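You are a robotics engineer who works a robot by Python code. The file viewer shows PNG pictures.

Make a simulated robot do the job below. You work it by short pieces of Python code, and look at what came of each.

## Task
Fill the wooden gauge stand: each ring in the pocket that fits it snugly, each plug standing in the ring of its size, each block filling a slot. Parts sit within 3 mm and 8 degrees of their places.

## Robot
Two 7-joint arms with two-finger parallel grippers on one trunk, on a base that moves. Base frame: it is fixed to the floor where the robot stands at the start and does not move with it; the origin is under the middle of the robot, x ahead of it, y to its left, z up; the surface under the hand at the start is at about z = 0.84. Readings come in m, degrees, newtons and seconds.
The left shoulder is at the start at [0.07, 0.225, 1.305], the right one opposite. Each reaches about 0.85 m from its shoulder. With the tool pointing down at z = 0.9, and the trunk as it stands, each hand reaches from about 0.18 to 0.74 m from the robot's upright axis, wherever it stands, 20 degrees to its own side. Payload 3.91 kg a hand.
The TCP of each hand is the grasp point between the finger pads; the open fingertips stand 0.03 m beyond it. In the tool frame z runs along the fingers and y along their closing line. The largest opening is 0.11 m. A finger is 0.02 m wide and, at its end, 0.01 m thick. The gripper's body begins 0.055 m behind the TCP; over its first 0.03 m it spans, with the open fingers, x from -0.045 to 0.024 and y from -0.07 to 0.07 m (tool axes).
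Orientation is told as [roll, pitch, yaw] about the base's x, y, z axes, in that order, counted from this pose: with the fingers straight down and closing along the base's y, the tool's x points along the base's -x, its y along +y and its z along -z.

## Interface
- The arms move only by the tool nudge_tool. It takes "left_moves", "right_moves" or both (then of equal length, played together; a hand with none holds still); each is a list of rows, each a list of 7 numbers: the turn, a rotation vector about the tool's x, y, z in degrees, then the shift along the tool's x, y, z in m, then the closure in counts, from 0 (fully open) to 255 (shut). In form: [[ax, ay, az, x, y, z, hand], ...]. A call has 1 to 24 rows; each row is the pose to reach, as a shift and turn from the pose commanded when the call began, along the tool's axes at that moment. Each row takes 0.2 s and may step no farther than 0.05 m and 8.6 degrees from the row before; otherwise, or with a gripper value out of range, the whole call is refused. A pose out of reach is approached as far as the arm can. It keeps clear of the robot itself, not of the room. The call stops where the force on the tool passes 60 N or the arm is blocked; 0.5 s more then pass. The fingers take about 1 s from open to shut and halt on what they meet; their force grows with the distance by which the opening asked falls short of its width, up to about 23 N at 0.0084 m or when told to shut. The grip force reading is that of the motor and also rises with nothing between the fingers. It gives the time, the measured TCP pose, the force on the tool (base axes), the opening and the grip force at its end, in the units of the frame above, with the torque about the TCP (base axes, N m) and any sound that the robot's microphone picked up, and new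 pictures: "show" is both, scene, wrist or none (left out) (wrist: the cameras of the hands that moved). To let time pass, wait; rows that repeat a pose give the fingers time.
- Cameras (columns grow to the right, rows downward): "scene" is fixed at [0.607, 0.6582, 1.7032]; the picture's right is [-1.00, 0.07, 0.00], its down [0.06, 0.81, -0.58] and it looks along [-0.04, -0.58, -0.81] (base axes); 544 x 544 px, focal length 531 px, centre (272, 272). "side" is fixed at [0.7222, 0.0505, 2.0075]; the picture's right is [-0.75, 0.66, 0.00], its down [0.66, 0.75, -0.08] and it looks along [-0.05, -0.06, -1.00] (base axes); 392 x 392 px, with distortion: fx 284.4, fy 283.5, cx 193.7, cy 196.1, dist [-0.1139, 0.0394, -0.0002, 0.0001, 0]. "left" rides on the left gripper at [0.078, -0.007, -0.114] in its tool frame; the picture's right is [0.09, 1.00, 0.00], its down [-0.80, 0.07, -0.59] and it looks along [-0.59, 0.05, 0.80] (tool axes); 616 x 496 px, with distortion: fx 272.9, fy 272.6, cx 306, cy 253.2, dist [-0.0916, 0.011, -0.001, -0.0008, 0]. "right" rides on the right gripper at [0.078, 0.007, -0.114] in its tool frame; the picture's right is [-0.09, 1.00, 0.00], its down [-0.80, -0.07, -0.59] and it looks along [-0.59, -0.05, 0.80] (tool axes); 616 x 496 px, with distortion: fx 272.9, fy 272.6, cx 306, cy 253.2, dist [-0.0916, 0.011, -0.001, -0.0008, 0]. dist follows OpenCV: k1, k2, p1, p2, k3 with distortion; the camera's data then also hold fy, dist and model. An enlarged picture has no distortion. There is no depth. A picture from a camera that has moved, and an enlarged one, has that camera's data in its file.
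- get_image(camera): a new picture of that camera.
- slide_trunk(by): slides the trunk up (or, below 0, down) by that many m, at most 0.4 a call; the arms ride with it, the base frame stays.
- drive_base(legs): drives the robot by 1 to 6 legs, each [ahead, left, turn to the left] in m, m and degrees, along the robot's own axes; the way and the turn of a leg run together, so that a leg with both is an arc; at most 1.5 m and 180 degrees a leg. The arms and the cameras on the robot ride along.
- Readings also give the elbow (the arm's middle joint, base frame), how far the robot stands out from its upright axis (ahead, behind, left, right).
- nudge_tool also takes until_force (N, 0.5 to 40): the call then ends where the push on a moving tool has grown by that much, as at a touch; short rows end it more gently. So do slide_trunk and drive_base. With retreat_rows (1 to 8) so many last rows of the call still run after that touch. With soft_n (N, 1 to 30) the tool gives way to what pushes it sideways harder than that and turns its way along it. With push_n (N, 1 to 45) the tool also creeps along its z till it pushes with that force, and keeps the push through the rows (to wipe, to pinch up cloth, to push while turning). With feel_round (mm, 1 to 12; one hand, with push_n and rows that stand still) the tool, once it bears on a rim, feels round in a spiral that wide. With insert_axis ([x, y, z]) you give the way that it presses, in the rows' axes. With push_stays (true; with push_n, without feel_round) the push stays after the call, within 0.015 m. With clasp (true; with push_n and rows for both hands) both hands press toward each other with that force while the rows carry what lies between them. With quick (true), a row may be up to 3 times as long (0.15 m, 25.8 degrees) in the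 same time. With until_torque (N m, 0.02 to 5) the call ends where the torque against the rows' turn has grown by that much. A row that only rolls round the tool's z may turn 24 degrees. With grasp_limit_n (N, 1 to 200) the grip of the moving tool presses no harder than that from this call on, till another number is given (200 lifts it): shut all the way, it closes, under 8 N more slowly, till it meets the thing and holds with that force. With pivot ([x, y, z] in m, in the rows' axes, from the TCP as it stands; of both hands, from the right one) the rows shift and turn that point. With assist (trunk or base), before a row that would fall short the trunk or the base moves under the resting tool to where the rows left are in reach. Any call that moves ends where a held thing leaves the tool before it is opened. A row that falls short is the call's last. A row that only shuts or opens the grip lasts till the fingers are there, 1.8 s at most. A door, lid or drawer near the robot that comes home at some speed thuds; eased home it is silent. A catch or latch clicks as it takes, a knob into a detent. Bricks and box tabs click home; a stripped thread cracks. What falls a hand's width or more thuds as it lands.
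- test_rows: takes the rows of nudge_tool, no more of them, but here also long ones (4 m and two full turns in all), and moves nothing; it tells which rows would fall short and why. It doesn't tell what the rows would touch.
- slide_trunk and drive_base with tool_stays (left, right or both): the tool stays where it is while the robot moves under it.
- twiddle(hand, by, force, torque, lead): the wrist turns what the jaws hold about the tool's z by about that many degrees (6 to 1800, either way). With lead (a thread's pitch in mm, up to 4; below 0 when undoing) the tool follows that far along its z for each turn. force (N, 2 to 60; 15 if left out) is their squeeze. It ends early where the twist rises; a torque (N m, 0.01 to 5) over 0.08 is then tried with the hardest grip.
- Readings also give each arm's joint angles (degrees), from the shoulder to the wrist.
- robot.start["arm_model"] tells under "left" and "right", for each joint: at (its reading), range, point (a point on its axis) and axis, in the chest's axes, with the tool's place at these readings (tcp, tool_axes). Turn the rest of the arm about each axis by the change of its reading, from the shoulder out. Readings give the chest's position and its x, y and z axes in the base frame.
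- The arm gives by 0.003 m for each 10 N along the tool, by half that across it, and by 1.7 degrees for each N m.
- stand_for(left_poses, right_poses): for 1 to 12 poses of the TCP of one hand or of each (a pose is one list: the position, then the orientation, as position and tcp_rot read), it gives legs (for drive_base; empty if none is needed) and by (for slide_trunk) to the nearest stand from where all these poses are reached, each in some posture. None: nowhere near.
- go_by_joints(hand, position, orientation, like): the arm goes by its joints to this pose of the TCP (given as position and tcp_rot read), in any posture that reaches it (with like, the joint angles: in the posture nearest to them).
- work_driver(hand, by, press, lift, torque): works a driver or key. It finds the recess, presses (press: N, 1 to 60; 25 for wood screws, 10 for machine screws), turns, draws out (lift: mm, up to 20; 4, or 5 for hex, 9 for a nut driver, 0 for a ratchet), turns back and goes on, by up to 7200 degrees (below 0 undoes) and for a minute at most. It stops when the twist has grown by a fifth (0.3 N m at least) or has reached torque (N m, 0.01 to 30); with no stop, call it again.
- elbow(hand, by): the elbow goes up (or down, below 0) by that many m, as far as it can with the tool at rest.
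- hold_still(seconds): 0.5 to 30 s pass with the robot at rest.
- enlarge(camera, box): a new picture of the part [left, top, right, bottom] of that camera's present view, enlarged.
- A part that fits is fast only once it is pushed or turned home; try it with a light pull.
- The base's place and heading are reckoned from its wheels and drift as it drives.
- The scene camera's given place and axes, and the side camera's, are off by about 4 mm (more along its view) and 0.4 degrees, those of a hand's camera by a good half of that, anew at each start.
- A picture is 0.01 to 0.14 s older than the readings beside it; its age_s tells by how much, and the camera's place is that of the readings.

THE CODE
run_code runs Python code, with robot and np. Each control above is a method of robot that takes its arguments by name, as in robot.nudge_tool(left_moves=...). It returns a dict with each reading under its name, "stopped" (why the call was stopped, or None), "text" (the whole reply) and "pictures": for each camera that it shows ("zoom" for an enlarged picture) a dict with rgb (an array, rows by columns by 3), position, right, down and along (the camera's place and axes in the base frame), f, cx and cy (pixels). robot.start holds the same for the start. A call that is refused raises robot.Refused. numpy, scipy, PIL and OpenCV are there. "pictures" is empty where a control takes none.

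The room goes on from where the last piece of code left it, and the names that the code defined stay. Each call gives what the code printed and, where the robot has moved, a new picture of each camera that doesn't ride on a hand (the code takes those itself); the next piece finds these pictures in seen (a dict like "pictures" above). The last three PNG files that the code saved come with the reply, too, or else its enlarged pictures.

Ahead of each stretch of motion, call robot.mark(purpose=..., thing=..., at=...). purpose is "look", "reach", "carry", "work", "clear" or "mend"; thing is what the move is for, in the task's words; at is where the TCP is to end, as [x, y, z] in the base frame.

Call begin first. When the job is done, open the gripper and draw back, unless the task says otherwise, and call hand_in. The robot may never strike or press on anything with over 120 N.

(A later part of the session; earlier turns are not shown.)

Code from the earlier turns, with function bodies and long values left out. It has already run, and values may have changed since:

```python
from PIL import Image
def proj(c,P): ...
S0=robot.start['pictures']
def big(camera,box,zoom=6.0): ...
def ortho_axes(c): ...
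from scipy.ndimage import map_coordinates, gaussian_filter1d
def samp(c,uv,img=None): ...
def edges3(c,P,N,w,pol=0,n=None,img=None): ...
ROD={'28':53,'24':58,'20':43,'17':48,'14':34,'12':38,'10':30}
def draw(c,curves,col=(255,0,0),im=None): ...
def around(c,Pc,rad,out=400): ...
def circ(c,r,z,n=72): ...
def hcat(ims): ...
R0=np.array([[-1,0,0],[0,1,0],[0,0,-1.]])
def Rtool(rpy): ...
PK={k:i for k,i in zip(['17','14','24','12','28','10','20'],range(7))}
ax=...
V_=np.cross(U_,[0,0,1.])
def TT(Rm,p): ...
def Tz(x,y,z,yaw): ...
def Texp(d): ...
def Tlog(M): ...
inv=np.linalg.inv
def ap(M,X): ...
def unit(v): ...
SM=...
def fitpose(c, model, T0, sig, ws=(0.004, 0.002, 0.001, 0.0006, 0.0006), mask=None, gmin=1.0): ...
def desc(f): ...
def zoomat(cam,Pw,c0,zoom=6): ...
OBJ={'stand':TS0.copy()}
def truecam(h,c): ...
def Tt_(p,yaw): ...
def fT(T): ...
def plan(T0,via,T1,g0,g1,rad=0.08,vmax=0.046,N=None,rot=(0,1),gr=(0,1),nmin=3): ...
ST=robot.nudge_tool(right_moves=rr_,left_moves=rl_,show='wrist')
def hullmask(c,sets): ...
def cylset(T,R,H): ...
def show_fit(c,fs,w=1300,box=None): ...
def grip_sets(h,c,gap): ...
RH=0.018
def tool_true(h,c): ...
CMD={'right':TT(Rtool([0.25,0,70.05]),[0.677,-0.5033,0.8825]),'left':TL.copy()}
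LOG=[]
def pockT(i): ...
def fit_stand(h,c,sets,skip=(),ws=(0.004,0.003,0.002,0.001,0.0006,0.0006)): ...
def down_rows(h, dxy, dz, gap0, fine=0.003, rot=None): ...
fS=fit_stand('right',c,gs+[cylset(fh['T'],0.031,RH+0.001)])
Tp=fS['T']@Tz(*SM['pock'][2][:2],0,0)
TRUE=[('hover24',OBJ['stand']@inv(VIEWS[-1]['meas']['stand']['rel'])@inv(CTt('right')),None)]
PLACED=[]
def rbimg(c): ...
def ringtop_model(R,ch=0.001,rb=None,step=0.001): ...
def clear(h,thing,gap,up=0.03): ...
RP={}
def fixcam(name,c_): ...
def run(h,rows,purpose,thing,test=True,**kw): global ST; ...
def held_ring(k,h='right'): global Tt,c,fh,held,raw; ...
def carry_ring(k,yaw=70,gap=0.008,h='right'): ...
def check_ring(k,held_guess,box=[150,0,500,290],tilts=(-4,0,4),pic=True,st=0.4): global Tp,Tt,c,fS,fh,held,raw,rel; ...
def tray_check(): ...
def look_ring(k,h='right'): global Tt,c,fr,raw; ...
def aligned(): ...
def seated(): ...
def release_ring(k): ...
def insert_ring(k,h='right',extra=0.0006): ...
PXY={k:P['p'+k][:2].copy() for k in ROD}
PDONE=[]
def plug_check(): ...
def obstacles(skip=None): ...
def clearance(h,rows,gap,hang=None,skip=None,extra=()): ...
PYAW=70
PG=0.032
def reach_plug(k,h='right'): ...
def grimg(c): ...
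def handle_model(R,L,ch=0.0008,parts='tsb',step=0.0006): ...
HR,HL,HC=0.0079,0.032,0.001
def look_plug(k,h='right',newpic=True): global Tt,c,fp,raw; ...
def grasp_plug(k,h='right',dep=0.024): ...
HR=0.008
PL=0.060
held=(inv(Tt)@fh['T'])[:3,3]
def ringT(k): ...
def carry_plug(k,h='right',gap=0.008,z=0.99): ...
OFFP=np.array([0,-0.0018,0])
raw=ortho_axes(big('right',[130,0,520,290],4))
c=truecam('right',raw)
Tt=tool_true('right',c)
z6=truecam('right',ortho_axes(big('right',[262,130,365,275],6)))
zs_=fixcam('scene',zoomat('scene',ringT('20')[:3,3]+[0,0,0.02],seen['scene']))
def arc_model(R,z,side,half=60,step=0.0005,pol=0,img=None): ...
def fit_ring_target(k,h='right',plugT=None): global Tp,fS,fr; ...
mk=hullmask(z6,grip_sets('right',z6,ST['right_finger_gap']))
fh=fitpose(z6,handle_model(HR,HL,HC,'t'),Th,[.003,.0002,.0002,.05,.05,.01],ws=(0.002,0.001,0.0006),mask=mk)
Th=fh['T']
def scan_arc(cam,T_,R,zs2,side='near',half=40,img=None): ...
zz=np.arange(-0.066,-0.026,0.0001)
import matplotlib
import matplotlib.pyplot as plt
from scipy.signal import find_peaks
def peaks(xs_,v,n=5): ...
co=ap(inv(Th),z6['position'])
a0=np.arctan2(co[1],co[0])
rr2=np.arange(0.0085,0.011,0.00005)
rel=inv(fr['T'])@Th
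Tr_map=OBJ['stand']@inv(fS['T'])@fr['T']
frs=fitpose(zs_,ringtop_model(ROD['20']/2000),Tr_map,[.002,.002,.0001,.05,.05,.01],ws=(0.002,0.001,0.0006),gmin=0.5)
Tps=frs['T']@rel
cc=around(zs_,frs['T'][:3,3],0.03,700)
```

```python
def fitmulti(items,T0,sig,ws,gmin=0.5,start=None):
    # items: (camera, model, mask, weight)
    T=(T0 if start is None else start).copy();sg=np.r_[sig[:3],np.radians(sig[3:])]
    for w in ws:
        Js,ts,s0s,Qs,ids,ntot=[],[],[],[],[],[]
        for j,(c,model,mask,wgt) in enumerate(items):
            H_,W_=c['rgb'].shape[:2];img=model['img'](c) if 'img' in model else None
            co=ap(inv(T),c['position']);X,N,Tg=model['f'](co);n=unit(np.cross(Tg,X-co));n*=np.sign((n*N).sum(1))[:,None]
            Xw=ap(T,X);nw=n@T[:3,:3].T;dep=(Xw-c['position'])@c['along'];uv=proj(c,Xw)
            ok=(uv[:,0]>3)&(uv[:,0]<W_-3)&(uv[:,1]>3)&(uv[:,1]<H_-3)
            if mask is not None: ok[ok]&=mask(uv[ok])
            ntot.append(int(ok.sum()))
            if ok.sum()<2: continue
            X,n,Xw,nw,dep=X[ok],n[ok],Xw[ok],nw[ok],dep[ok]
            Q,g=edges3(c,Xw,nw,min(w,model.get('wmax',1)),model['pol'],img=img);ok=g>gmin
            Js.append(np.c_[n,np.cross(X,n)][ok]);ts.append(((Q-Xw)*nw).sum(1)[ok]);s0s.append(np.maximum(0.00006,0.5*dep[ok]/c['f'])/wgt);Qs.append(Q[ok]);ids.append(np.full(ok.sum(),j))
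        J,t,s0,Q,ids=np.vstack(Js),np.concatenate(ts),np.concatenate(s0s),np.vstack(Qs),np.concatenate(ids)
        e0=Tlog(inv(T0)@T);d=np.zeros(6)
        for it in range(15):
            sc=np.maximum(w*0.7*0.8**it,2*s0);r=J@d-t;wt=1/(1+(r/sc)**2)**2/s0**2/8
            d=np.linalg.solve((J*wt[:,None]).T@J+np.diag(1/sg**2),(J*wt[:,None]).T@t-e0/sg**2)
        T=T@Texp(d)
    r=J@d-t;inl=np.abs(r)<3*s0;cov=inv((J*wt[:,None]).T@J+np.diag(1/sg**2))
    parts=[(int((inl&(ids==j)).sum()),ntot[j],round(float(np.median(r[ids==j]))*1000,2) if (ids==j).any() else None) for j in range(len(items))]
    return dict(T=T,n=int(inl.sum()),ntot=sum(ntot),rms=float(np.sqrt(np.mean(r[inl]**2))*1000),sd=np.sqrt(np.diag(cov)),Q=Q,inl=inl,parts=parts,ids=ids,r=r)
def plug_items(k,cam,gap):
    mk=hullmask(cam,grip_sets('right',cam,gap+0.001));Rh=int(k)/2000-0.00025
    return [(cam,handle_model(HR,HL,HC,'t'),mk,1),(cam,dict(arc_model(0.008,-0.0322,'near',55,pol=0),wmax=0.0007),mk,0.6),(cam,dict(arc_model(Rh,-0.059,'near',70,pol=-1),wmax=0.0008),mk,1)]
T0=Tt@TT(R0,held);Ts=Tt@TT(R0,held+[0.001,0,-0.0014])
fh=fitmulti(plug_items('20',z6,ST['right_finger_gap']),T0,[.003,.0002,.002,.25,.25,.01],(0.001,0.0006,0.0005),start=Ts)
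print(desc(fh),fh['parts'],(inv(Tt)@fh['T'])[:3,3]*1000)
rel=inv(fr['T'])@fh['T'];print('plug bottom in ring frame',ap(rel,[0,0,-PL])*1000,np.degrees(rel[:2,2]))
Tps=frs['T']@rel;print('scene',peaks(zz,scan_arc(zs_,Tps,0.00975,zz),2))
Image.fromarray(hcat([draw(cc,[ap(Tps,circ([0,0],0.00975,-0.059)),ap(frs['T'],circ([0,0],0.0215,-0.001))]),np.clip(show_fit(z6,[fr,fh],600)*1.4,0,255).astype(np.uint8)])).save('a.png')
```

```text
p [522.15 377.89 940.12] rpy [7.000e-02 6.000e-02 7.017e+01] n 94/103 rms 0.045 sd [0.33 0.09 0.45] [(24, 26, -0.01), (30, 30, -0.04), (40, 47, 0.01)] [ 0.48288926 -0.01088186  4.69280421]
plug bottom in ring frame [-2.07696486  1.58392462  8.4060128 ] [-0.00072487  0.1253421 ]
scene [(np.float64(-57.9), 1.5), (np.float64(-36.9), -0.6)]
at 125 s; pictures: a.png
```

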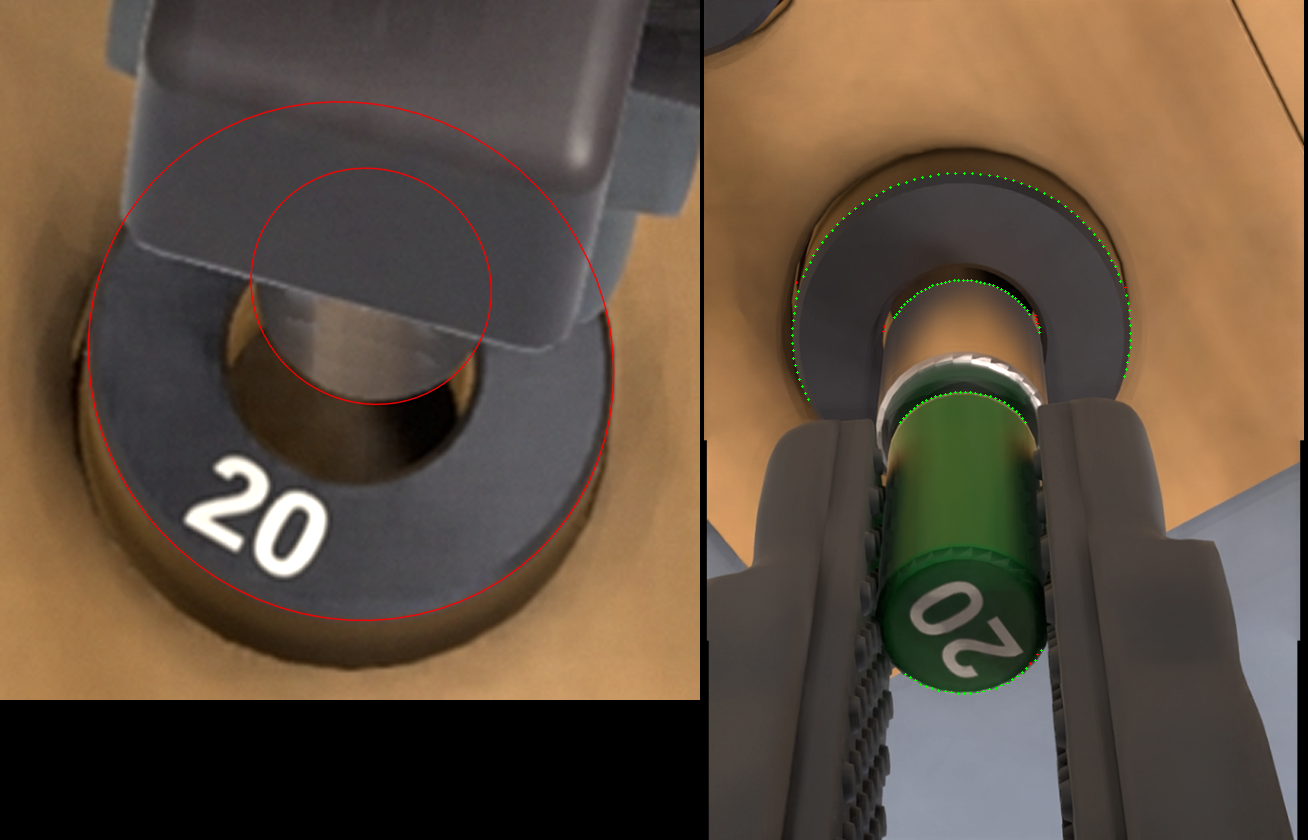

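```python
def insert_plug(k,h='right',bias=(0,0)):
    dl=ap(rel,[0,0,-PL]);e=dl[:2]+bias;n_=np.linalg.norm(e);e=e*max(0.6,1-0.0004/max(n_,1e-6))
    dxy=-(fr['T'][:3,:3]@np.r_[e,0])[:2]
    rows=down_rows(h,dxy,dl[2]+RH+0.0005,dl[2],fine=0.0035)
    run(h,rows,'carry','plug '+k,until_force=12)
def after_plug(k,h='right'):
    global raw,c,Tt,z6,rel
    raw=ortho_axes(big(h,[130,0,520,290],4));c=truecam(h,raw);Tt=tool_true(h,c);z6=truecam(h,ortho_axes(big(h,[262,140,365,275],6)))
    Th=Tt@TT(R0,held);f2=fitmulti(plug_items(k,z6,ST[h+'_finger_gap'])[:2],Th,[.0005,.0002,.001,.25,.25,.01],(0.001,0.0006,0.0005))
    fit_ring_target(k,plugT=f2['T']);rel=inv(fr['T'])@f2['T'];print(' plug bottom in ring frame',(ap(rel,[0,0,-PL])*1000).round(2),f2['parts'],((inv(Tt)@f2['T'])[:3,3]*1000).round(2))
    Image.fromarray(np.clip(show_fit(z6,[fr,f2],450)*1.4,0,255).astype(np.uint8)).save('a.png')
    return ap(rel,[0,0,-PL])[2]<-0.0155
held=(inv(Tt)@fh['T'])[:3,3]
insert_plug('20',bias=np.array([-0.0002,0]));print(after_plug('20'))
```

```text
carry plug 20 8 None | t 126.7 pos [0.5272, 0.3821, 0.9193] rot [-0.2, 0.1, 69.9] F [-0.1, -0.5, 0.4] gap 0.0149 grip 23.1 q [91, -10, -114, 84, -65, 3, 133] {} | err [ 0.6  1.  -0.1] [-0.16  0.14  0.12]
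 stand p [522.29 181.55 861.21] rpy [ 0.13 -0.14 97.6 ] n 182/252 rms 0.075 sd [0.07 0.16 0.22]
 ring p [524.51 380.37 871.89] rpy [ 0.13 -0.14 97.6 ] n 67/70 rms 0.036 sd [0.07 0.05 0.23] in pocket [-0.34 -0.45 10.26] was [-0.33  0.37 10.12]
 tool true [524.8 381.3 918.8][-0.31  0.23 70.04] cmd [524.3 380.2 918.9][-1.000e-02  1.000e-02  7.001e+01]
 plug bottom in ring frame [  0.5   -0.87 -18.73] [(28, 28, 0.02), (30, 30, 0.02)] [ 0.07 -0.04  5.25]
True
at 127 s; pictures: scene, side, a.png
```

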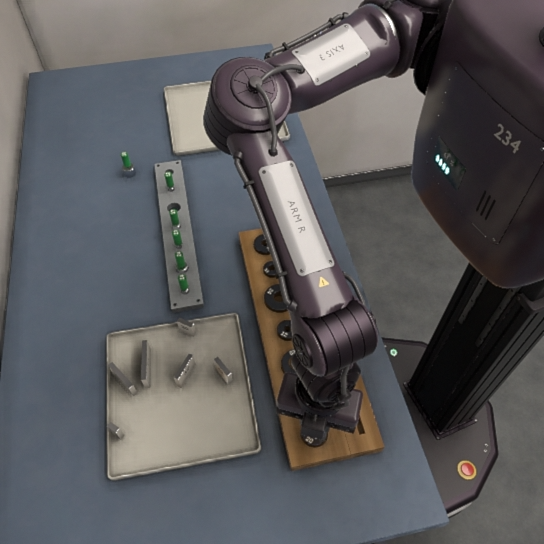

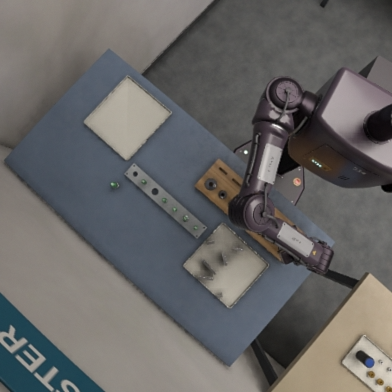

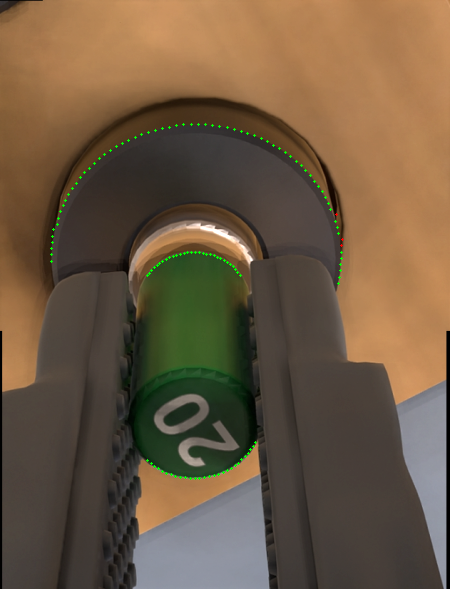

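```python
def release_plug(k,h='right'):
    global raw,c,Tt
    clear(h,'plug '+k,PG,0.036);PDONE.append(k)
    raw=ortho_axes(big(h,[130,0,520,290],4));c=truecam(h,raw);Tt=tool_true(h,c);gs=grip_sets(h,c,ST[h+'_finger_gap'])
    others=[cylset(OBJ['stand']@Tz(*SM['pock'][PK[j]][:2],0.011,0),ROD[j]/2000+0.004,0.012) for j in PLACED]+[cylset(pockT(PK[j])@Tz(0,0,0.054,0),0.011,0.045) for j in PDONE]
    fS_=fit_stand(h,c,gs+others,skip=list(range(7)));Tp_=fS_['T']@Tz(*SM['pock'][PK[k]][:2],0,0)
    f_=fitpose(c,handle_model(HR,HL,HC,'ts'),Tp_@Tz(0,0,0.052,0),[.003,.003,.003,.5,.5,.01],ws=(0.002,0.001,0.0006),mask=hullmask(c,gs))
    print(' standing plug top in pocket frame',((inv(Tp_)@f_['T'])[:3,3]*1000).round(2),f_['n'],f_['ntot'])
def look_plug(k,h='right'):
    global raw,c,fp,Tt
    raw=ortho_axes(big(h,[262,160,365,275],6));c=truecam(h,raw);Tt=tool_true(h,c)
    mk=hullmask(c,grip_sets(h,c,ST[h+'_finger_gap']))
    fp=fitpose(c,handle_model(HR,HL,HC,'ts'),Tz(*PXY[k],0.8983,0),[.01,.01,.001,.1,.1,.01],ws=(0.004,0.002,0.001,0.0006),mask=mk)
    print(' plug',desc(fp),'in tool',((inv(Tt)@fp['T'])[:3,3]*1000).round(2));Image.fromarray(np.clip(show_fit(c,[fp],400)*1.4,0,255).astype(np.uint8)).save('a.png');return fp['n']>0.7*fp['ntot']
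def held_plug(k,h='right'):
    global raw,c,Tt,held,fh
    raw=ortho_axes(big(h,[262,160,365,275],6));c=truecam(h,raw);Tt=tool_true(h,c);it=plug_items(k,c,ST[h+'_finger_gap'])
    fh=fitmulti(it[:1],Tt@TT(R0,[0,0,0.0055]),[.003,.0002,.0003,.1,.1,.01],(0.003,0.002,0.001,0.0006))
    fh=fitmulti(it[:2],fh['T'],[.003,.0002,.0012,.15,.15,.01],(0.001,0.0006,0.0005))
    held=(inv(Tt)@fh['T'])[:3,3];print(' held',(held*1000).round(2),fh['parts']);Image.fromarray(np.clip(show_fit(c,[fh],400)*1.4,0,255).astype(np.uint8)).save('b.png')
release_plug('20')
reach_plug('10')
if look_plug('10'): grasp_plug('10');held_plug('10')
```

```text
clear plug 20 4 None | t 128.3 pos [0.5276, 0.3825, 0.9559] rot [-0.2, 0.2, 69.9] F [0.0, -0.9, 0.2] gap 0.0320 grip 0.1 q [94, -9, -110, 87, -69, 5, 135] {} | err [0.3 1.4 1.2] [-0.14  0.16  0.11]
 standing plug top in pocket frame [ 0.06 -1.04 51.65] 109 110
 clearance (np.float64(0.0132), 'plug20', 0)
reach plug 10 15 None | t 132.4 pos [0.7497, -0.0249, 0.939] rot [-0.2, 0.2, 69.9] F [-1.2, 0.1, -0.1] gap 0.0320 grip 0.1 q [101, 60, -125, 99, -64, 1, 75] {} | err [-1.1  0.5 -0.1] [-0.11  0.17  0.13]
 plug p [749.04 -24.16 898.02] rpy [0.02 0.04 0.  ] n 105/109 rms 0.040 sd [0.09 0.18 0.35] in tool [-0.15  0.09 40.86]
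reach plug 10 5 None | t 134.2 pos [0.752, -0.025, 0.9033] rot [0.0, 0.1, 69.8] F [-0.6, 0.7, -0.1] gap 0.0149 grip 23.0 q [95, 59, -123, 95, -61, 0, 74] {} | err [ 0.6  0.3 -0.7] [0.03 0.18 0.03]
 held [-0.85 -0.06  5.65] [(28, 28, 0.0), (30, 30, 0.01)]
at 134 s; pictures: scene, side, a.png, b.png
```

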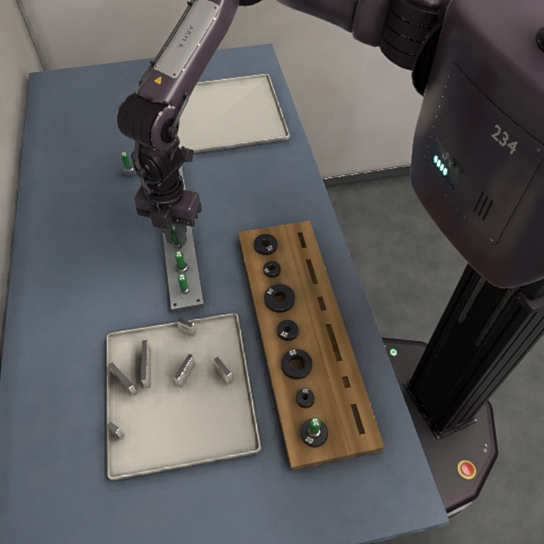

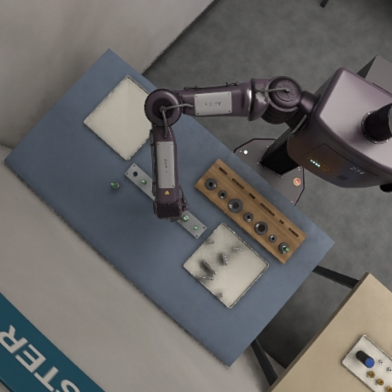

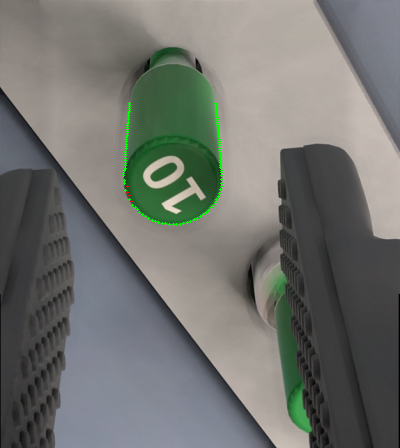

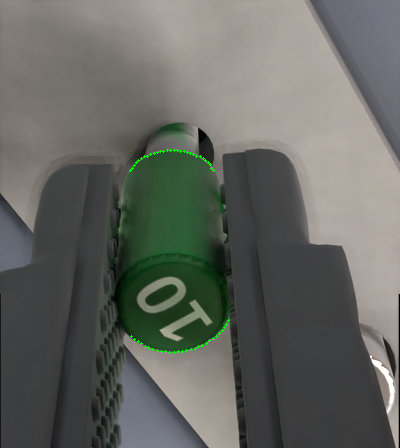

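```python
def hover_plug(k,h='right'):
    global raw,c,Tt,z6,rel,fh,held,zs_
    raw=ortho_axes(big(h,[130,0,520,290],4));c=truecam(h,raw);Tt=tool_true(h,c);z6=truecam(h,ortho_axes(big(h,[262,130,365,275],6)))
    it=plug_items(k,z6,ST[h+'_finger_gap']);T0=Tt@TT(R0,held)
    f2=fitmulti(it[:2],T0,[.003,.0002,.001,.15,.15,.01],(0.001,0.0006,0.0005))
    fh=fitmulti(it,T0,[.003,.0002,.001,.25,.3,.01],(0.001,0.0006,0.0005),start=f2['T'])
    held=(inv(Tt)@fh['T'])[:3,3];print(' held',(held*1000).round(2),fh['parts'],'two-arc',((inv(Tt)@f2['T'])[:3,3]*1000).round(2))
    fit_ring_target(k,plugT=fh['T']);rel=inv(fr['T'])@fh['T'];dl=ap(rel,[0,0,-PL]);print(' plug bottom in ring frame',(dl*1000).round(2),'tilt',np.degrees(rel[:2,2]).round(2))
    zs_=fixcam('scene',zoomat('scene',ringT(k)[:3,3]+[0,0,0.02],S0['scene']));Tr_map=OBJ['stand']@inv(fS['T'])@fr['T']
    try: Tr_map=fitpose(zs_,ringtop_model(ROD[k]/2000),Tr_map,[.001,.001,.0001,.05,.05,.01],ws=(0.0015,0.001,0.0006),gmin=0.5)['T']
    except Exception as e: pass
    Tps=Tr_map@rel;cc=around(zs_,Tr_map[:3,3]+[0,0,0.005],0.025,500);cc['rgb']=np.clip(cc['rgb']*1.7,0,255).astype(np.uint8)
    print(' scene bottom edge',peaks(zz[:130],scan_arc(zs_,Tps,int(k)/2000-0.00025,zz[:130]),2))
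    Image.fromarray(hcat([draw(cc,[ap(Tps,circ([0,0],int(k)/2000-0.00025,-0.059)),ap(Tr_map,circ([0,0],ROD[k]/2000,-0.001))]),np.clip(show_fit(z6,[fr,fh],420)*1.4,0,255).astype(np.uint8)])).save('c.png')
    return all(p[0]>=0.6*p[1] for p in fh['parts']) and fr['n']>0.7*fr['ntot'] and np.linalg.norm(dl[:2])<0.0035 and dl[2]>0.003
OFFP=np.array([0.0003,-0.0008,0])
carry_plug('10');print(hover_plug('10'))
```

```text
first rows [[-0.0, -0.0, 6.0], [-0.0, -0.0, 10.9], [-0.0, -0.0, 35.4], [-5.6, 8.9, 71.2]]
 clearance (np.float64(0.008), 'ring10', 16)
carry plug 10 17 None | t 138.5 pos [0.5342, 0.3216, 0.9446] rot [-0.1, 0.2, 69.8] F [-0.2, 0.0, 0.6] gap 0.0148 grip 23.4 q [94, 1, -113, 99, -66, 0, 136] {} | err [-0.4  0.5 -1. ] [-0.14  0.27  0.04]
 held [-0.74 -0.09  5.47] [(28, 28, 0.0), (30, 30, 0.0), (22, 23, 0.0)] two-arc [-0.7  -0.1   5.43]
 stand p [521.26 181.98 862.52] rpy [-1.100e-01  9.000e-02  9.746e+01] n 304/363 rms 0.108 sd [0.06 0.06 0.12]
 ring p [531.77 322.12 872.63] rpy [-1.100e-01  9.000e-02  9.746e+01] n 58/61 rms 0.033 sd [0.08 0.06 0.25] in pocket [-0.96 -0.57 10.27] was [-0.8  -0.39 10.38]
 tool true [532.  320.2 944.3][-5.00e-02  3.10e-01  7.01e+01] cmd [531.9 320.3 945.5][-1.e-02  1.e-02  7.e+01]
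 plug bottom in ring frame [-1.18  0.11  6.6 ] tilt [ 0.33 -0.19]
 scene bottom edge [(np.float64(-64.0), 0.3), (np.float64(-56.3), 1.3)]
True
at 139 s; pictures: scene, side, c.png
```

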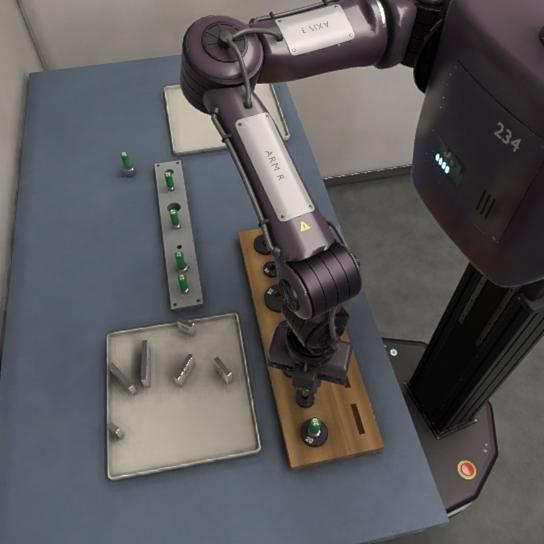

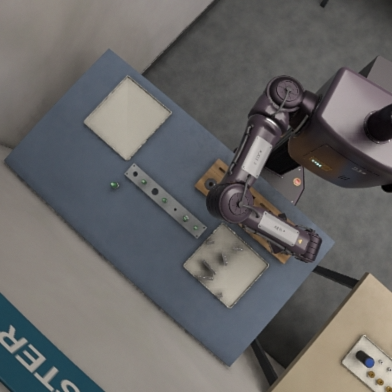

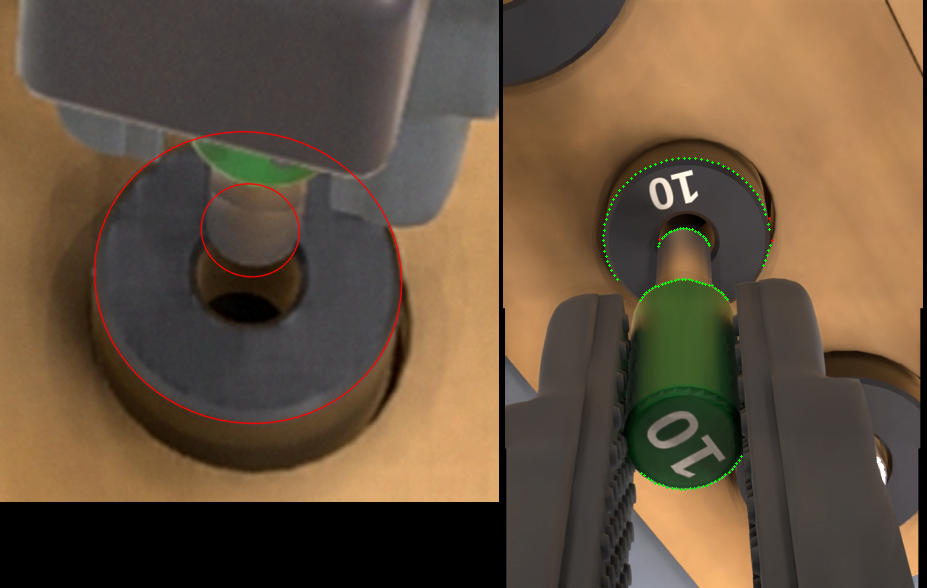

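```python
insert_plug('10',bias=np.array([-0.0005,0]));print(after_plug('10'))
```

```text
carry plug 10 7 None | t 140.2 pos [0.5337, 0.3238, 0.9202] rot [-0.1, 0.2, 69.8] F [0.1, 0.7, -1.0] gap 0.0148 grip 23.6 q [91, 0, -115, 97, -65, -1, 135] {} | err [-0.3  0.4 -0.5] [-0.05  0.27  0.04]
 stand p [521.71 181.45 861.74] rpy [-1.000e-02  0.000e+00  9.745e+01] n 258/336 rms 0.110 sd [0.05 0.07 0.12]
 ring p [531.84 321.34 871.96] rpy [-1.000e-02  0.000e+00  9.745e+01] n 40/41 rms 0.022 sd [0.1  0.07 0.29] in pocket [-1.15 -0.13 10.22] was [-0.8  -0.39 10.38]
 tool true [531.8 321.3 920. ][-2.00e-02  3.40e-01  7.01e+01] cmd [531.8 321.6 920.3][-1.e-02  2.e-02  7.e+01]
 plug bottom in ring frame [ -0.34   0.05 -17.19] [(27, 27, -0.01), (30, 30, -0.02)] [-0.38 -0.07  5.01]
True
at 140 s; pictures: scene, side, a.png
```

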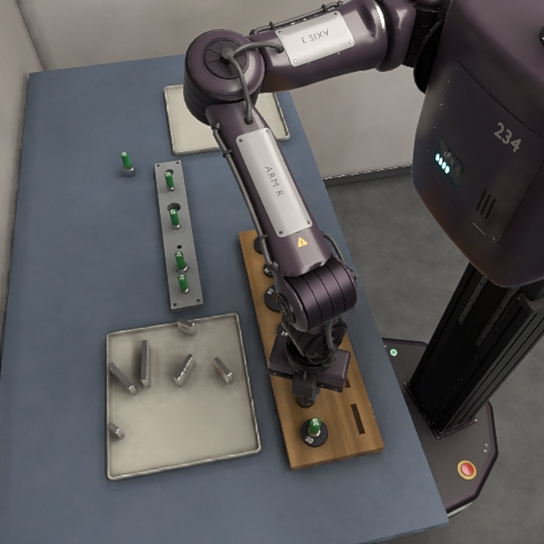

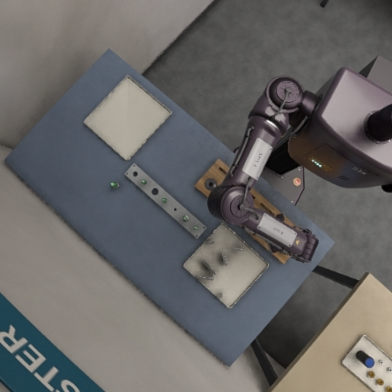

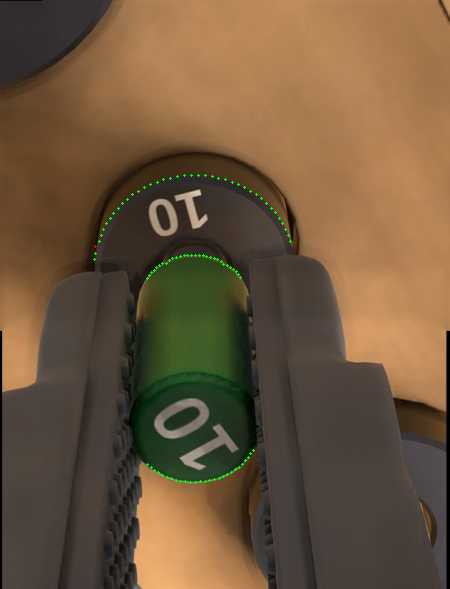

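```python
release_plug('10');plug_check()
reach_plug('28')
if look_plug('28'): grasp_plug('28');held_plug('28')
```

```text
clear plug 10 4 None | t 142.1 pos [0.5355, 0.3228, 0.9562] rot [0.0, 0.3, 69.8] F [0.4, -0.6, -0.3] gap 0.0319 grip 0.0 q [95, 1, -111, 100, -68, 1, 136] {} | err [ 0.5  0.1 -0.4] [-0.01  0.26  0.01]
 standing plug top in pocket frame [-1.29  0.19 51.82] 108 109
 clearance (np.float64(0.0135), 'plug28', 19)
reach plug 28 20 None | t 147.1 pos [0.8704, -0.2602, 0.94] rot [0.0, 0.1, 69.8] F [0.0, -1.0, 0.0] gap 0.0319 grip 0.0 q [91, 56, -125, 41, -66, 25, 29] {} | err [-1.5  0.4  1.7] [0.01 0.13 0.07]
 plug p [ 868.5  -261.16  899.2 ] rpy [0.01 0.03 0.  ] n 107/109 rms 0.036 sd [0.08 0.18 0.34] in tool [-0.24  0.74 42.28]
reach plug 28 5 None | t 149.2 pos [0.8696, -0.2618, 0.9019] rot [0.1, 0.2, 69.8] F [-0.3, -0.2, -0.8] gap 0.0154 grip 23.1 q [84, 53, -124, 36, -61, 27, 30] {} | err [-0.8 -0.8 -0.9] [ 0.2   0.2  -0.02]
 held [-1.01 -0.05  4.24] [(28, 28, -0.01), (30, 30, -0.01)]
at 149 s; pictures: scene, side, a.png, b.png
```

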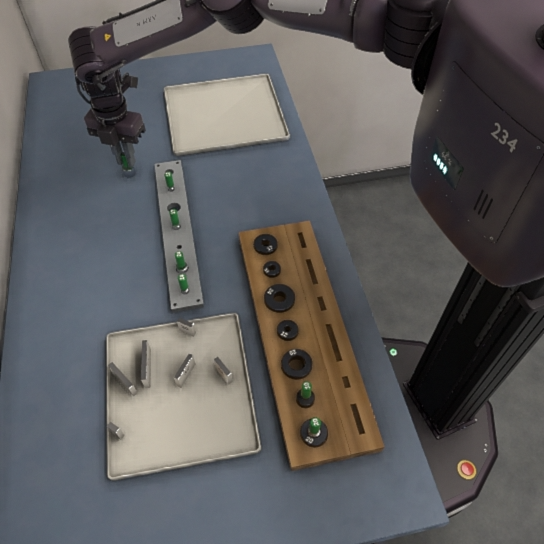

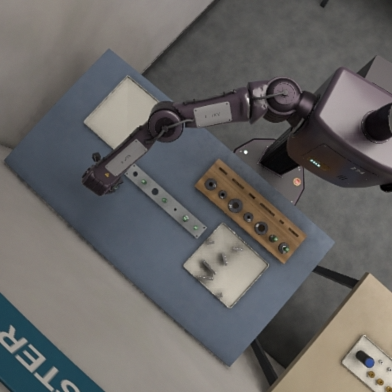

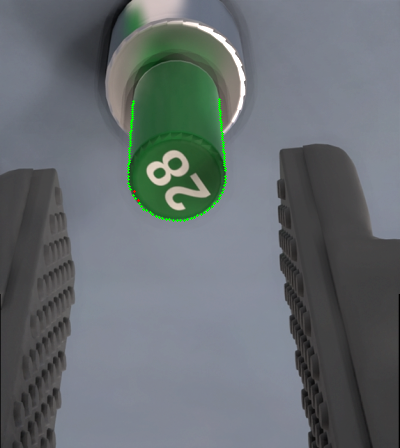

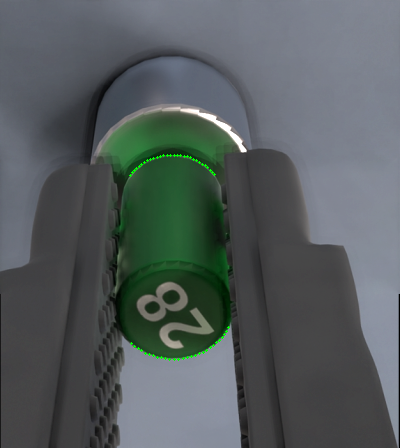

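```python
OFFP=np.array([0.0,0.0003,0])
carry_plug('28');print(hover_plug('28'))
```

```text
first rows [[-0.0, -0.0, 6.0], [-0.0, -0.0, 11.0], [-0.0, -0.0, 35.7], [-5.5, 8.6, 72.0]]
 clearance (np.float64(0.008), 'ring28', 21)
carry plug 28 22 None | t 154.7 pos [0.5419, 0.2593, 0.945] rot [0.0, 0.2, 69.8] F [-0.3, -0.5, -1.7] gap 0.0154 grip 23.0 q [94, 12, -113, 110, -67, -3, 135] {} | err [ 0.8 -0.7  0.6] [0.07 0.22 0.07]
 held [-0.96 -0.09  4.24] [(28, 29, -0.01), (30, 30, -0.05), (63, 67, 0.01)] two-arc [-0.97 -0.09  4.19]
 stand p [521.54 181.23 862.07] rpy [-3.000e-02 -7.000e-02  9.755e+01] n 346/419 rms 0.121 sd [0.06 0.04 0.08]
 ring p [539.06 259.25 872.49] rpy [-3.000e-02 -7.000e-02  9.755e+01] n 101/104 rms 0.032 sd [0.05 0.03 0.16] in pocket [ 0.1   0.46 10.32] was [-0.07  0.55 10.49]
 tool true [539.9 258.1 944.6][ 0.14  0.3  70.06] cmd [538.9 258.7 944.3][1.e-02 0.e+00 7.e+01]
 plug bottom in ring frame [-0.78 -0.75  7.99] tilt [ 0.02 -0.2 ]
 scene bottom edge [(np.float64(-58.0), 1.2), (np.float64(-55.3), 0.1)]
True
at 155 s; pictures: scene, side, c.png
```

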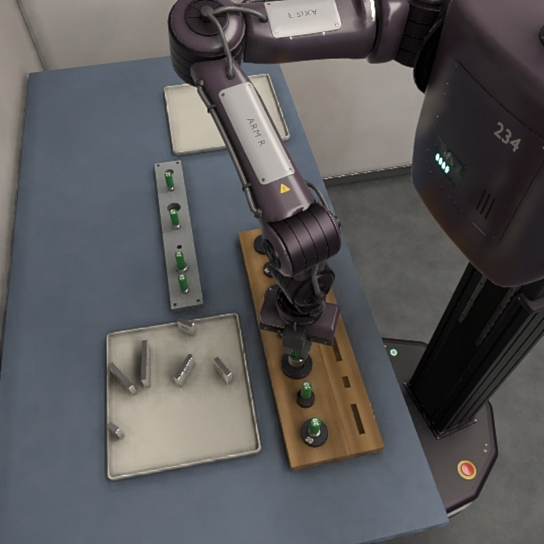

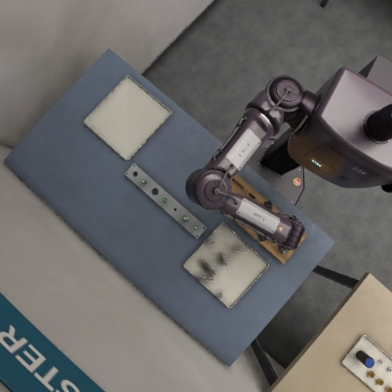

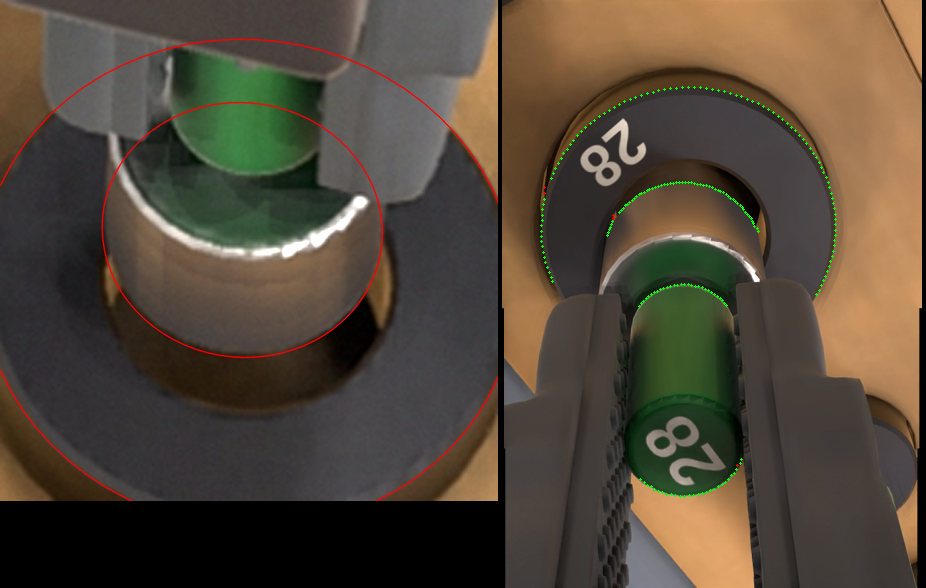

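```python
insert_plug('28',bias=np.array([-0.0003,0]));ok=after_plug('28');print(ok)
if ok and not ST['stopped']:
    release_plug('28');reach_plug('12')
    if look_plug('12'): grasp_plug('12');held_plug('12')
```

```text
carry plug 28 8 None | t 156.8 pos [0.5406, 0.2593, 0.9181] rot [0.0, 0.2, 69.8] F [-0.6, 1.0, 0.4] gap 0.0154 grip 22.7 q [91, 11, -115, 108, -65, -6, 133] {} | err [ 1.  -0.8  0.6] [0.07 0.18 0.05]
 stand p [522.96 181.95 862.29] rpy [-2.00e-02  0.00e+00  9.75e+01] n 292/371 rms 0.129 sd [0.06 0.05 0.08]
 ring p [540.62 259.89 872.7 ] rpy [-2.00e-02  1.00e-02  9.75e+01] n 91/94 rms 0.026 sd [0.05 0.04 0.17] in pocket [ 0.02  0.39 10.41] was [-0.07  0.55 10.49]
 tool true [539.  258.4 918.4][ 0.18  0.16 70.08] cmd [538.4 259.3 917.9][1.e-02 1.e-02 7.e+01]
 plug bottom in ring frame [ -0.33   0.14 -18.21] [(26, 29, 0.01), (27, 30, 0.0)] [-0.99 -0.14  4.22]
True
clear plug 28 4 None | t 158.4 pos [0.5392, 0.2588, 0.9538] rot [0.0, 0.1, 69.8] F [0.0, 0.6, 0.2] gap 0.0321 grip 0.0 q [96, 12, -112, 112, -68, -2, 136] {} | err [-0.5 -1.2  0.1] [-0.01  0.17  0.01]
 standing plug top in pocket frame [-0.09  0.45 51.95] 109 110
 clearance (np.float64(0.012), 'plug28', 0)
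reach plug 12 16 None | t 162.7 pos [0.7721, -0.1881, 0.9399] rot [0.0, -0.2, 69.9] F [0.5, -0.5, -0.3] gap 0.0321 grip 0.1 q [105, 76, -127, 86, -67, 4, 47] {} | err [0.4 0.4 1.6] [-0.02 -0.06  0.05]
 plug p [ 771.48 -188.27  899.27] rpy [0.01 0.04 0.  ] n 107/109 rms 0.038 sd [0.08 0.18 0.35] in tool [1.000e-02 1.290e+00 4.214e+01]
reach plug 12 5 None | t 164.7 pos [0.7711, -0.1876, 0.903] rot [0.0, -0.1, 69.8] F [-0.5, -0.1, -1.0] gap 0.0150 grip 22.9 q [98, 74, -128, 83, -60, 5, 48] {} | err [-0.4  0.  -0.3] [0.04 0.01 0.08]
 held [-0.92 -0.06  5.01] [(28, 28, -0.01), (24, 30, -0.03)]
at 165 s; pictures: scene, side, a.png, b.png
```

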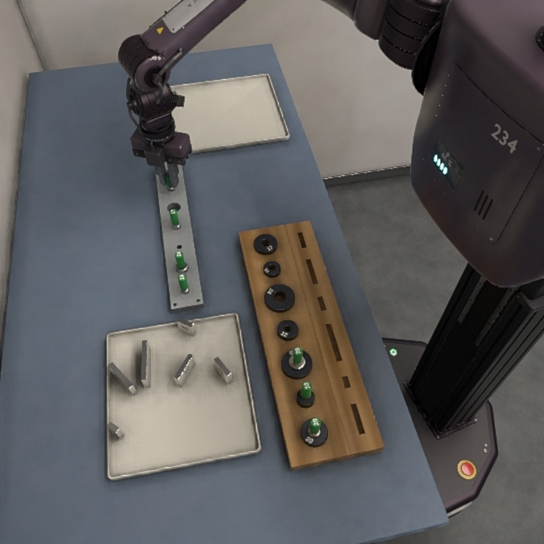

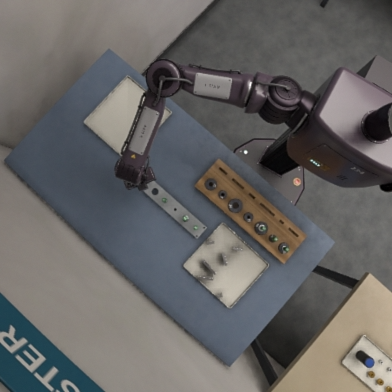

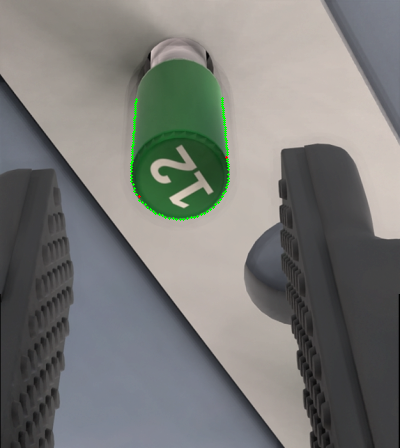

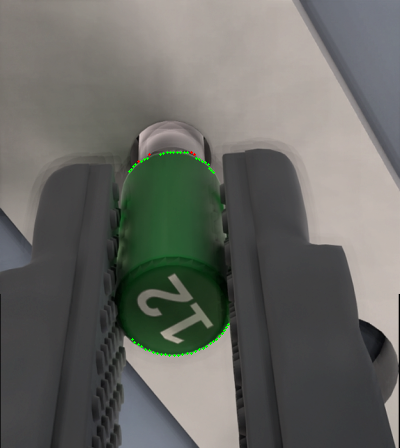

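```python
OFFP=np.array([0.0,0.0006,0])
carry_plug('12');print(hover_plug('12'))
```

```text
first rows [[-0.0, -0.0, 6.0], [-0.0, -0.0, 10.8], [-0.0, -0.0, 35.0], [-4.7, 8.0, 70.7]]
 clearance (np.float64(0.008), 'ring12', 17)
carry plug 12 18 None | t 169.2 pos [0.5513, 0.1942, 0.9454] rot [0.0, 0.1, 69.9] F [-0.1, 0.0, 0.9] gap 0.0150 grip 23.1 q [94, 26, -114, 120, -68, -8, 130] {} | err [0.7 0.9 0.1] [0.01 0.08 0.13]
 held [-0.59 -0.1   4.54] [(28, 28, -0.0), (29, 30, -0.05), (28, 28, 0.0)] two-arc [-0.51 -0.1   4.44]
 stand p [521.   181.22 862.44] rpy [-8.000e-02 -4.000e-02  9.748e+01] n 314/409 rms 0.096 sd [0.05 0.04 0.06]
 ring p [548.16 192.16 872.79] rpy [-8.000e-02 -4.000e-02  9.748e+01] n 77/78 rms 0.037 sd [0.06 0.04 0.21] in pocket [ 0.02 -0.25 10.31] was [-0.1  -0.15 10.47]
 tool true [549.8 193.2 944.3][6.000e-02 1.200e-01 7.015e+01] cmd [548.5 192.2 945. ][ 0.  0. 70.]
 plug bottom in ring frame [ 0.84 -1.27  7.46] tilt [ 0.14 -0.14]
 scene bottom edge [(np.float64(-65.8), -0.4), (np.float64(-57.8), 2.3)]
True
at 169 s; pictures: scene, side, c.png
```

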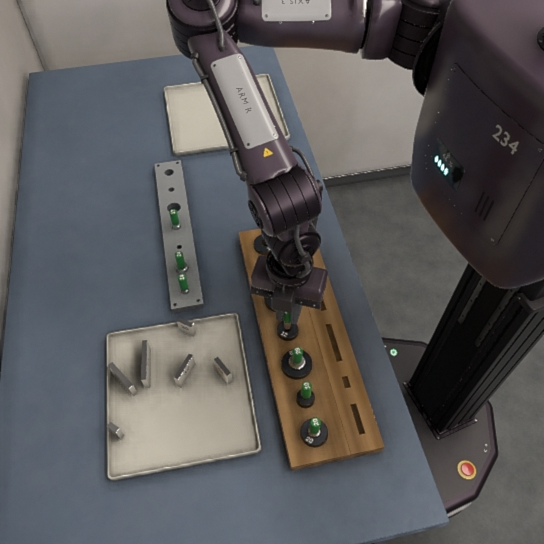

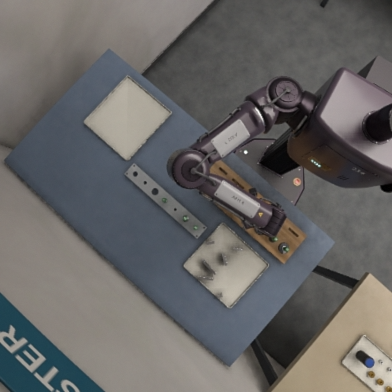

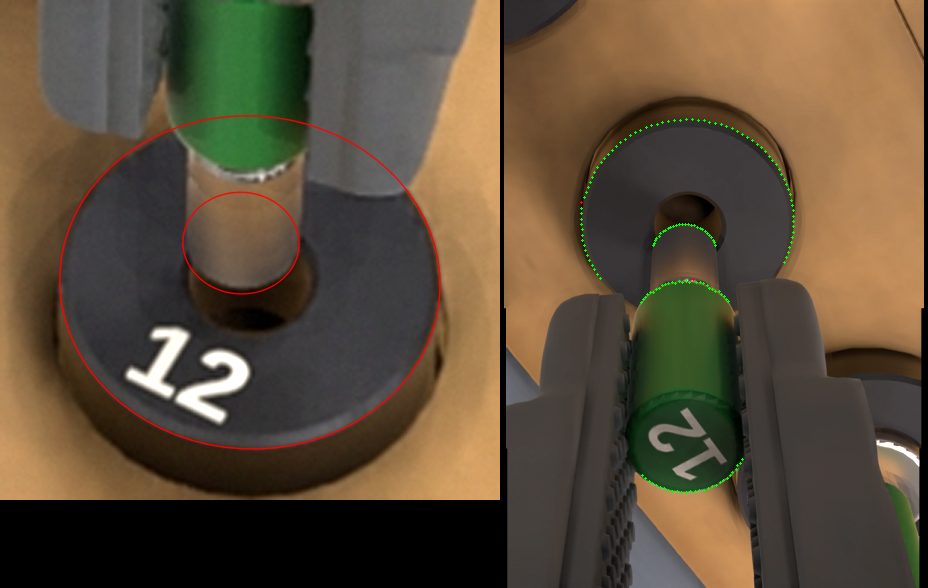

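```python
insert_plug('12',bias=np.array([-0.0002,0.0001]));ok=after_plug('12');print(ok)
if ok and not ST['stopped']:
    release_plug('12');reach_plug('24')
    if look_plug('24'): grasp_plug('24');held_plug('24')
```

```text
carry plug 12 8 None | t 171.3 pos [0.5486, 0.1914, 0.9188] rot [0.0, 0.0, 69.9] F [0.5, 0.7, -1.1] gap 0.0150 grip 23.3 q [90, 25, -116, 118, -66, -11, 128] {} | err [-0.4 -1.   0.3] [ 0.01 -0.02  0.1 ]
 stand p [522.04 181.5  862.86] rpy [-2.000e-02 -3.000e-02  9.738e+01] n 266/351 rms 0.101 sd [0.05 0.04 0.06]
 ring p [548.64 191.4  873.09] rpy [-2.000e-02 -3.000e-02  9.738e+01] n 51/52 rms 0.028 sd [0.09 0.06 0.28] in pocket [-0.89  0.46 10.22] was [-0.1  -0.15 10.47]
 tool true [547.8 190.9 919. ][ 3.000e-02 -1.000e-02  7.019e+01] cmd [547.7 191.6 919.1][ 0.  0. 70.]
 plug bottom in ring frame [ -0.17   0.31 -17.56] [(27, 28, 0.0), (28, 30, -0.03)] [-0.47 -0.09  4.38]
True
clear plug 12 4 None | t 173.0 pos [0.5491, 0.1907, 0.957] rot [0.0, 0.0, 69.8] F [1.1, -0.5, -0.5] gap 0.0317 grip 0.0 q [94, 27, -112, 122, -70, -7, 131] {} | err [-0.2 -2.2  1. ] [-0.03  0.07  0.03]
 standing plug top in pocket frame [-1.12  0.42 51.9 ] 107 109
 clearance (np.float64(0.0135), 'plug12', 0)
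reach plug 24 10 None | t 175.5 pos [0.7429, 0.0308, 0.9391] rot [0.0, 0.2, 69.9] F [1.2, 0.2, -0.6] gap 0.0317 grip 0.0 q [99, 53, -122, 99, -64, 1, 83] {} | err [-0.5  0.7 -0.5] [-0.    0.2   0.08]
 plug p [742.44  29.46 897.83] rpy [-0.    0.01 -0.  ] n 104/109 rms 0.042 sd [0.08 0.18 0.35] in tool [-3.000e-02  5.500e-01  4.017e+01]
reach plug 24 5 None | t 177.6 pos [0.7431, 0.0299, 0.9048] rot [0.1, 0.2, 69.9] F [-0.4, 0.1, -0.3] gap 0.0149 grip 23.3 q [97, 51, -125, 96, -59, 0, 83] {} | err [-0.2 -0.5  0. ] [0.12 0.23 0.08]
 held [-0.84  0.01  6.14] [(27, 27, 0.01), (30, 30, 0.01)]
at 178 s; pictures: scene, side, a.png, b.png
```

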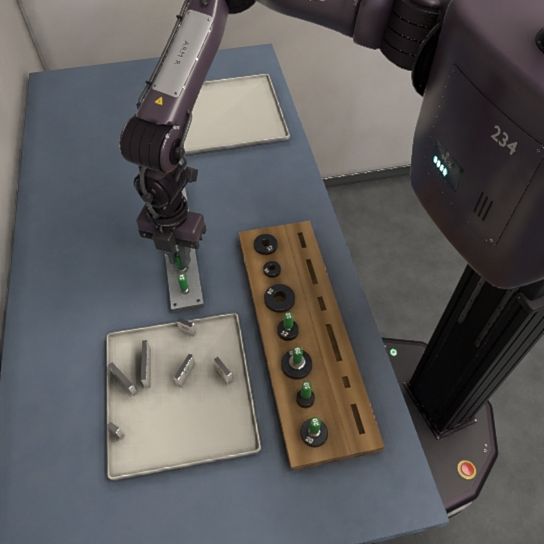

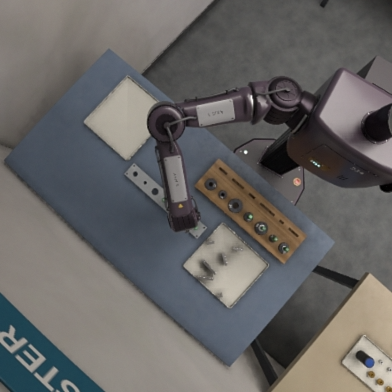

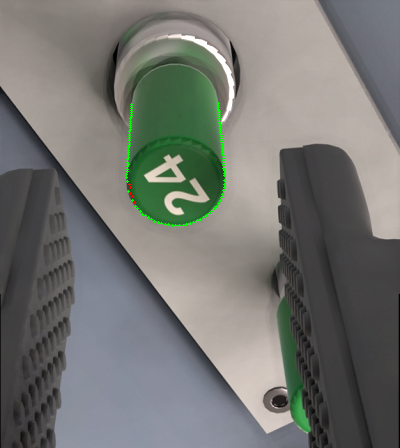

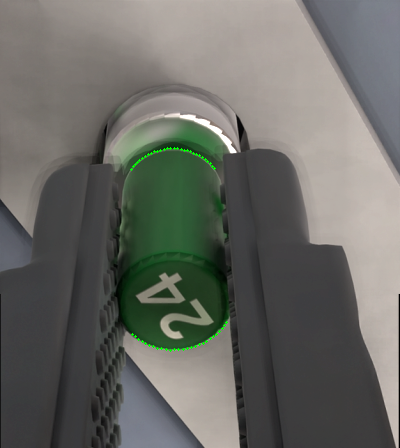

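```python
OFFP=np.array([0.0,0.0003,0])
carry_plug('24',z=0.982);ok=hover_plug('24');print(ok)
if ok:
    insert_plug('24',bias=np.array([-0.0002,0.0]));ok=after_plug('24');print(ok)
```

```text
first rows [[-0.0, -0.0, 6.0], [-0.0, -0.0, 10.4], [-0.2, 0.1, 33.7], [-12.6, 6.4, 66.2]]
 clearance (np.float64(0.008), 'ring24', 11)
carry plug 24 12 None | t 180.4 pos [0.5571, 0.1236, 0.9463] rot [0.1, 0.0, 69.8] F [-0.5, 0.0, -0.1] gap 0.0148 grip 23.3 q [97, 40, -119, 129, -67, -11, 123] {} | err [-0.8 -0.  -0.4] [0.   0.06 0.06]
 held [-0.79 -0.02  6.18] [(25, 27, -0.0), (30, 30, -0.05), (48, 57, 0.01)] two-arc [-0.88 -0.03  6.23]
 stand p [522.52 181.96 861.36] rpy [-3.100e-01  8.000e-02  9.748e+01] n 355/432 rms 0.124 sd [0.07 0.04 0.09]
 ring p [558.51 123.49 871.93] rpy [-3.000e-01  8.000e-02  9.748e+01] n 115/119 rms 0.029 sd [0.04 0.03 0.14] in pocket [ 0.19 -0.02 10.33] was [ 0.2   0.16 10.49]
 tool true [557.2 121.9 945.6][ 0.21  0.18 70.11] cmd [557.2 122.6 946.1][-0.  0. 70.]
 plug bottom in ring frame [-0.28  0.46  7.11] tilt [-0.14 -0.14]
 scene bottom edge [(np.float64(-58.1), 1.2), (np.float64(-55.6), 0.1)]
True
carry plug 24 8 None | t 182.5 pos [0.5586, 0.1238, 0.9206] rot [0.1, 0.0, 69.8] F [-0.5, -0.3, -0.1] gap 0.0148 grip 22.8 q [93, 39, -120, 125, -64, -14, 121] {} | err [ 0.1 -0.3  0.3] [0.07 0.09 0.05]
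 stand p [521.3  181.56 862.55] rpy [-9.00e-02  9.00e-02  9.75e+01] n 266/375 rms 0.069 sd [0.07 0.04 0.1 ]
 ring p [558.31 123.04 873.1 ] rpy [-9.00e-02  9.00e-02  9.75e+01] n 100/105 rms 0.033 sd [0.04 0.04 0.15] in pocket [-1.000e-02 -9.700e-01  1.041e+01] was [ 0.2   0.16 10.49]
 tool true [558.8 122.2 920.3][ 0.16  0.14 70.08] cmd [557.4 122.9 920.5][ 0.  0. 70.]
 plug bottom in ring frame [ -0.04  -0.29 -18.35] [(25, 27, 0.01), (27, 30, 0.14)] [-0.9  -0.07  6.27]
True
at 182 s; pictures: scene, side, c.png, a.png
```

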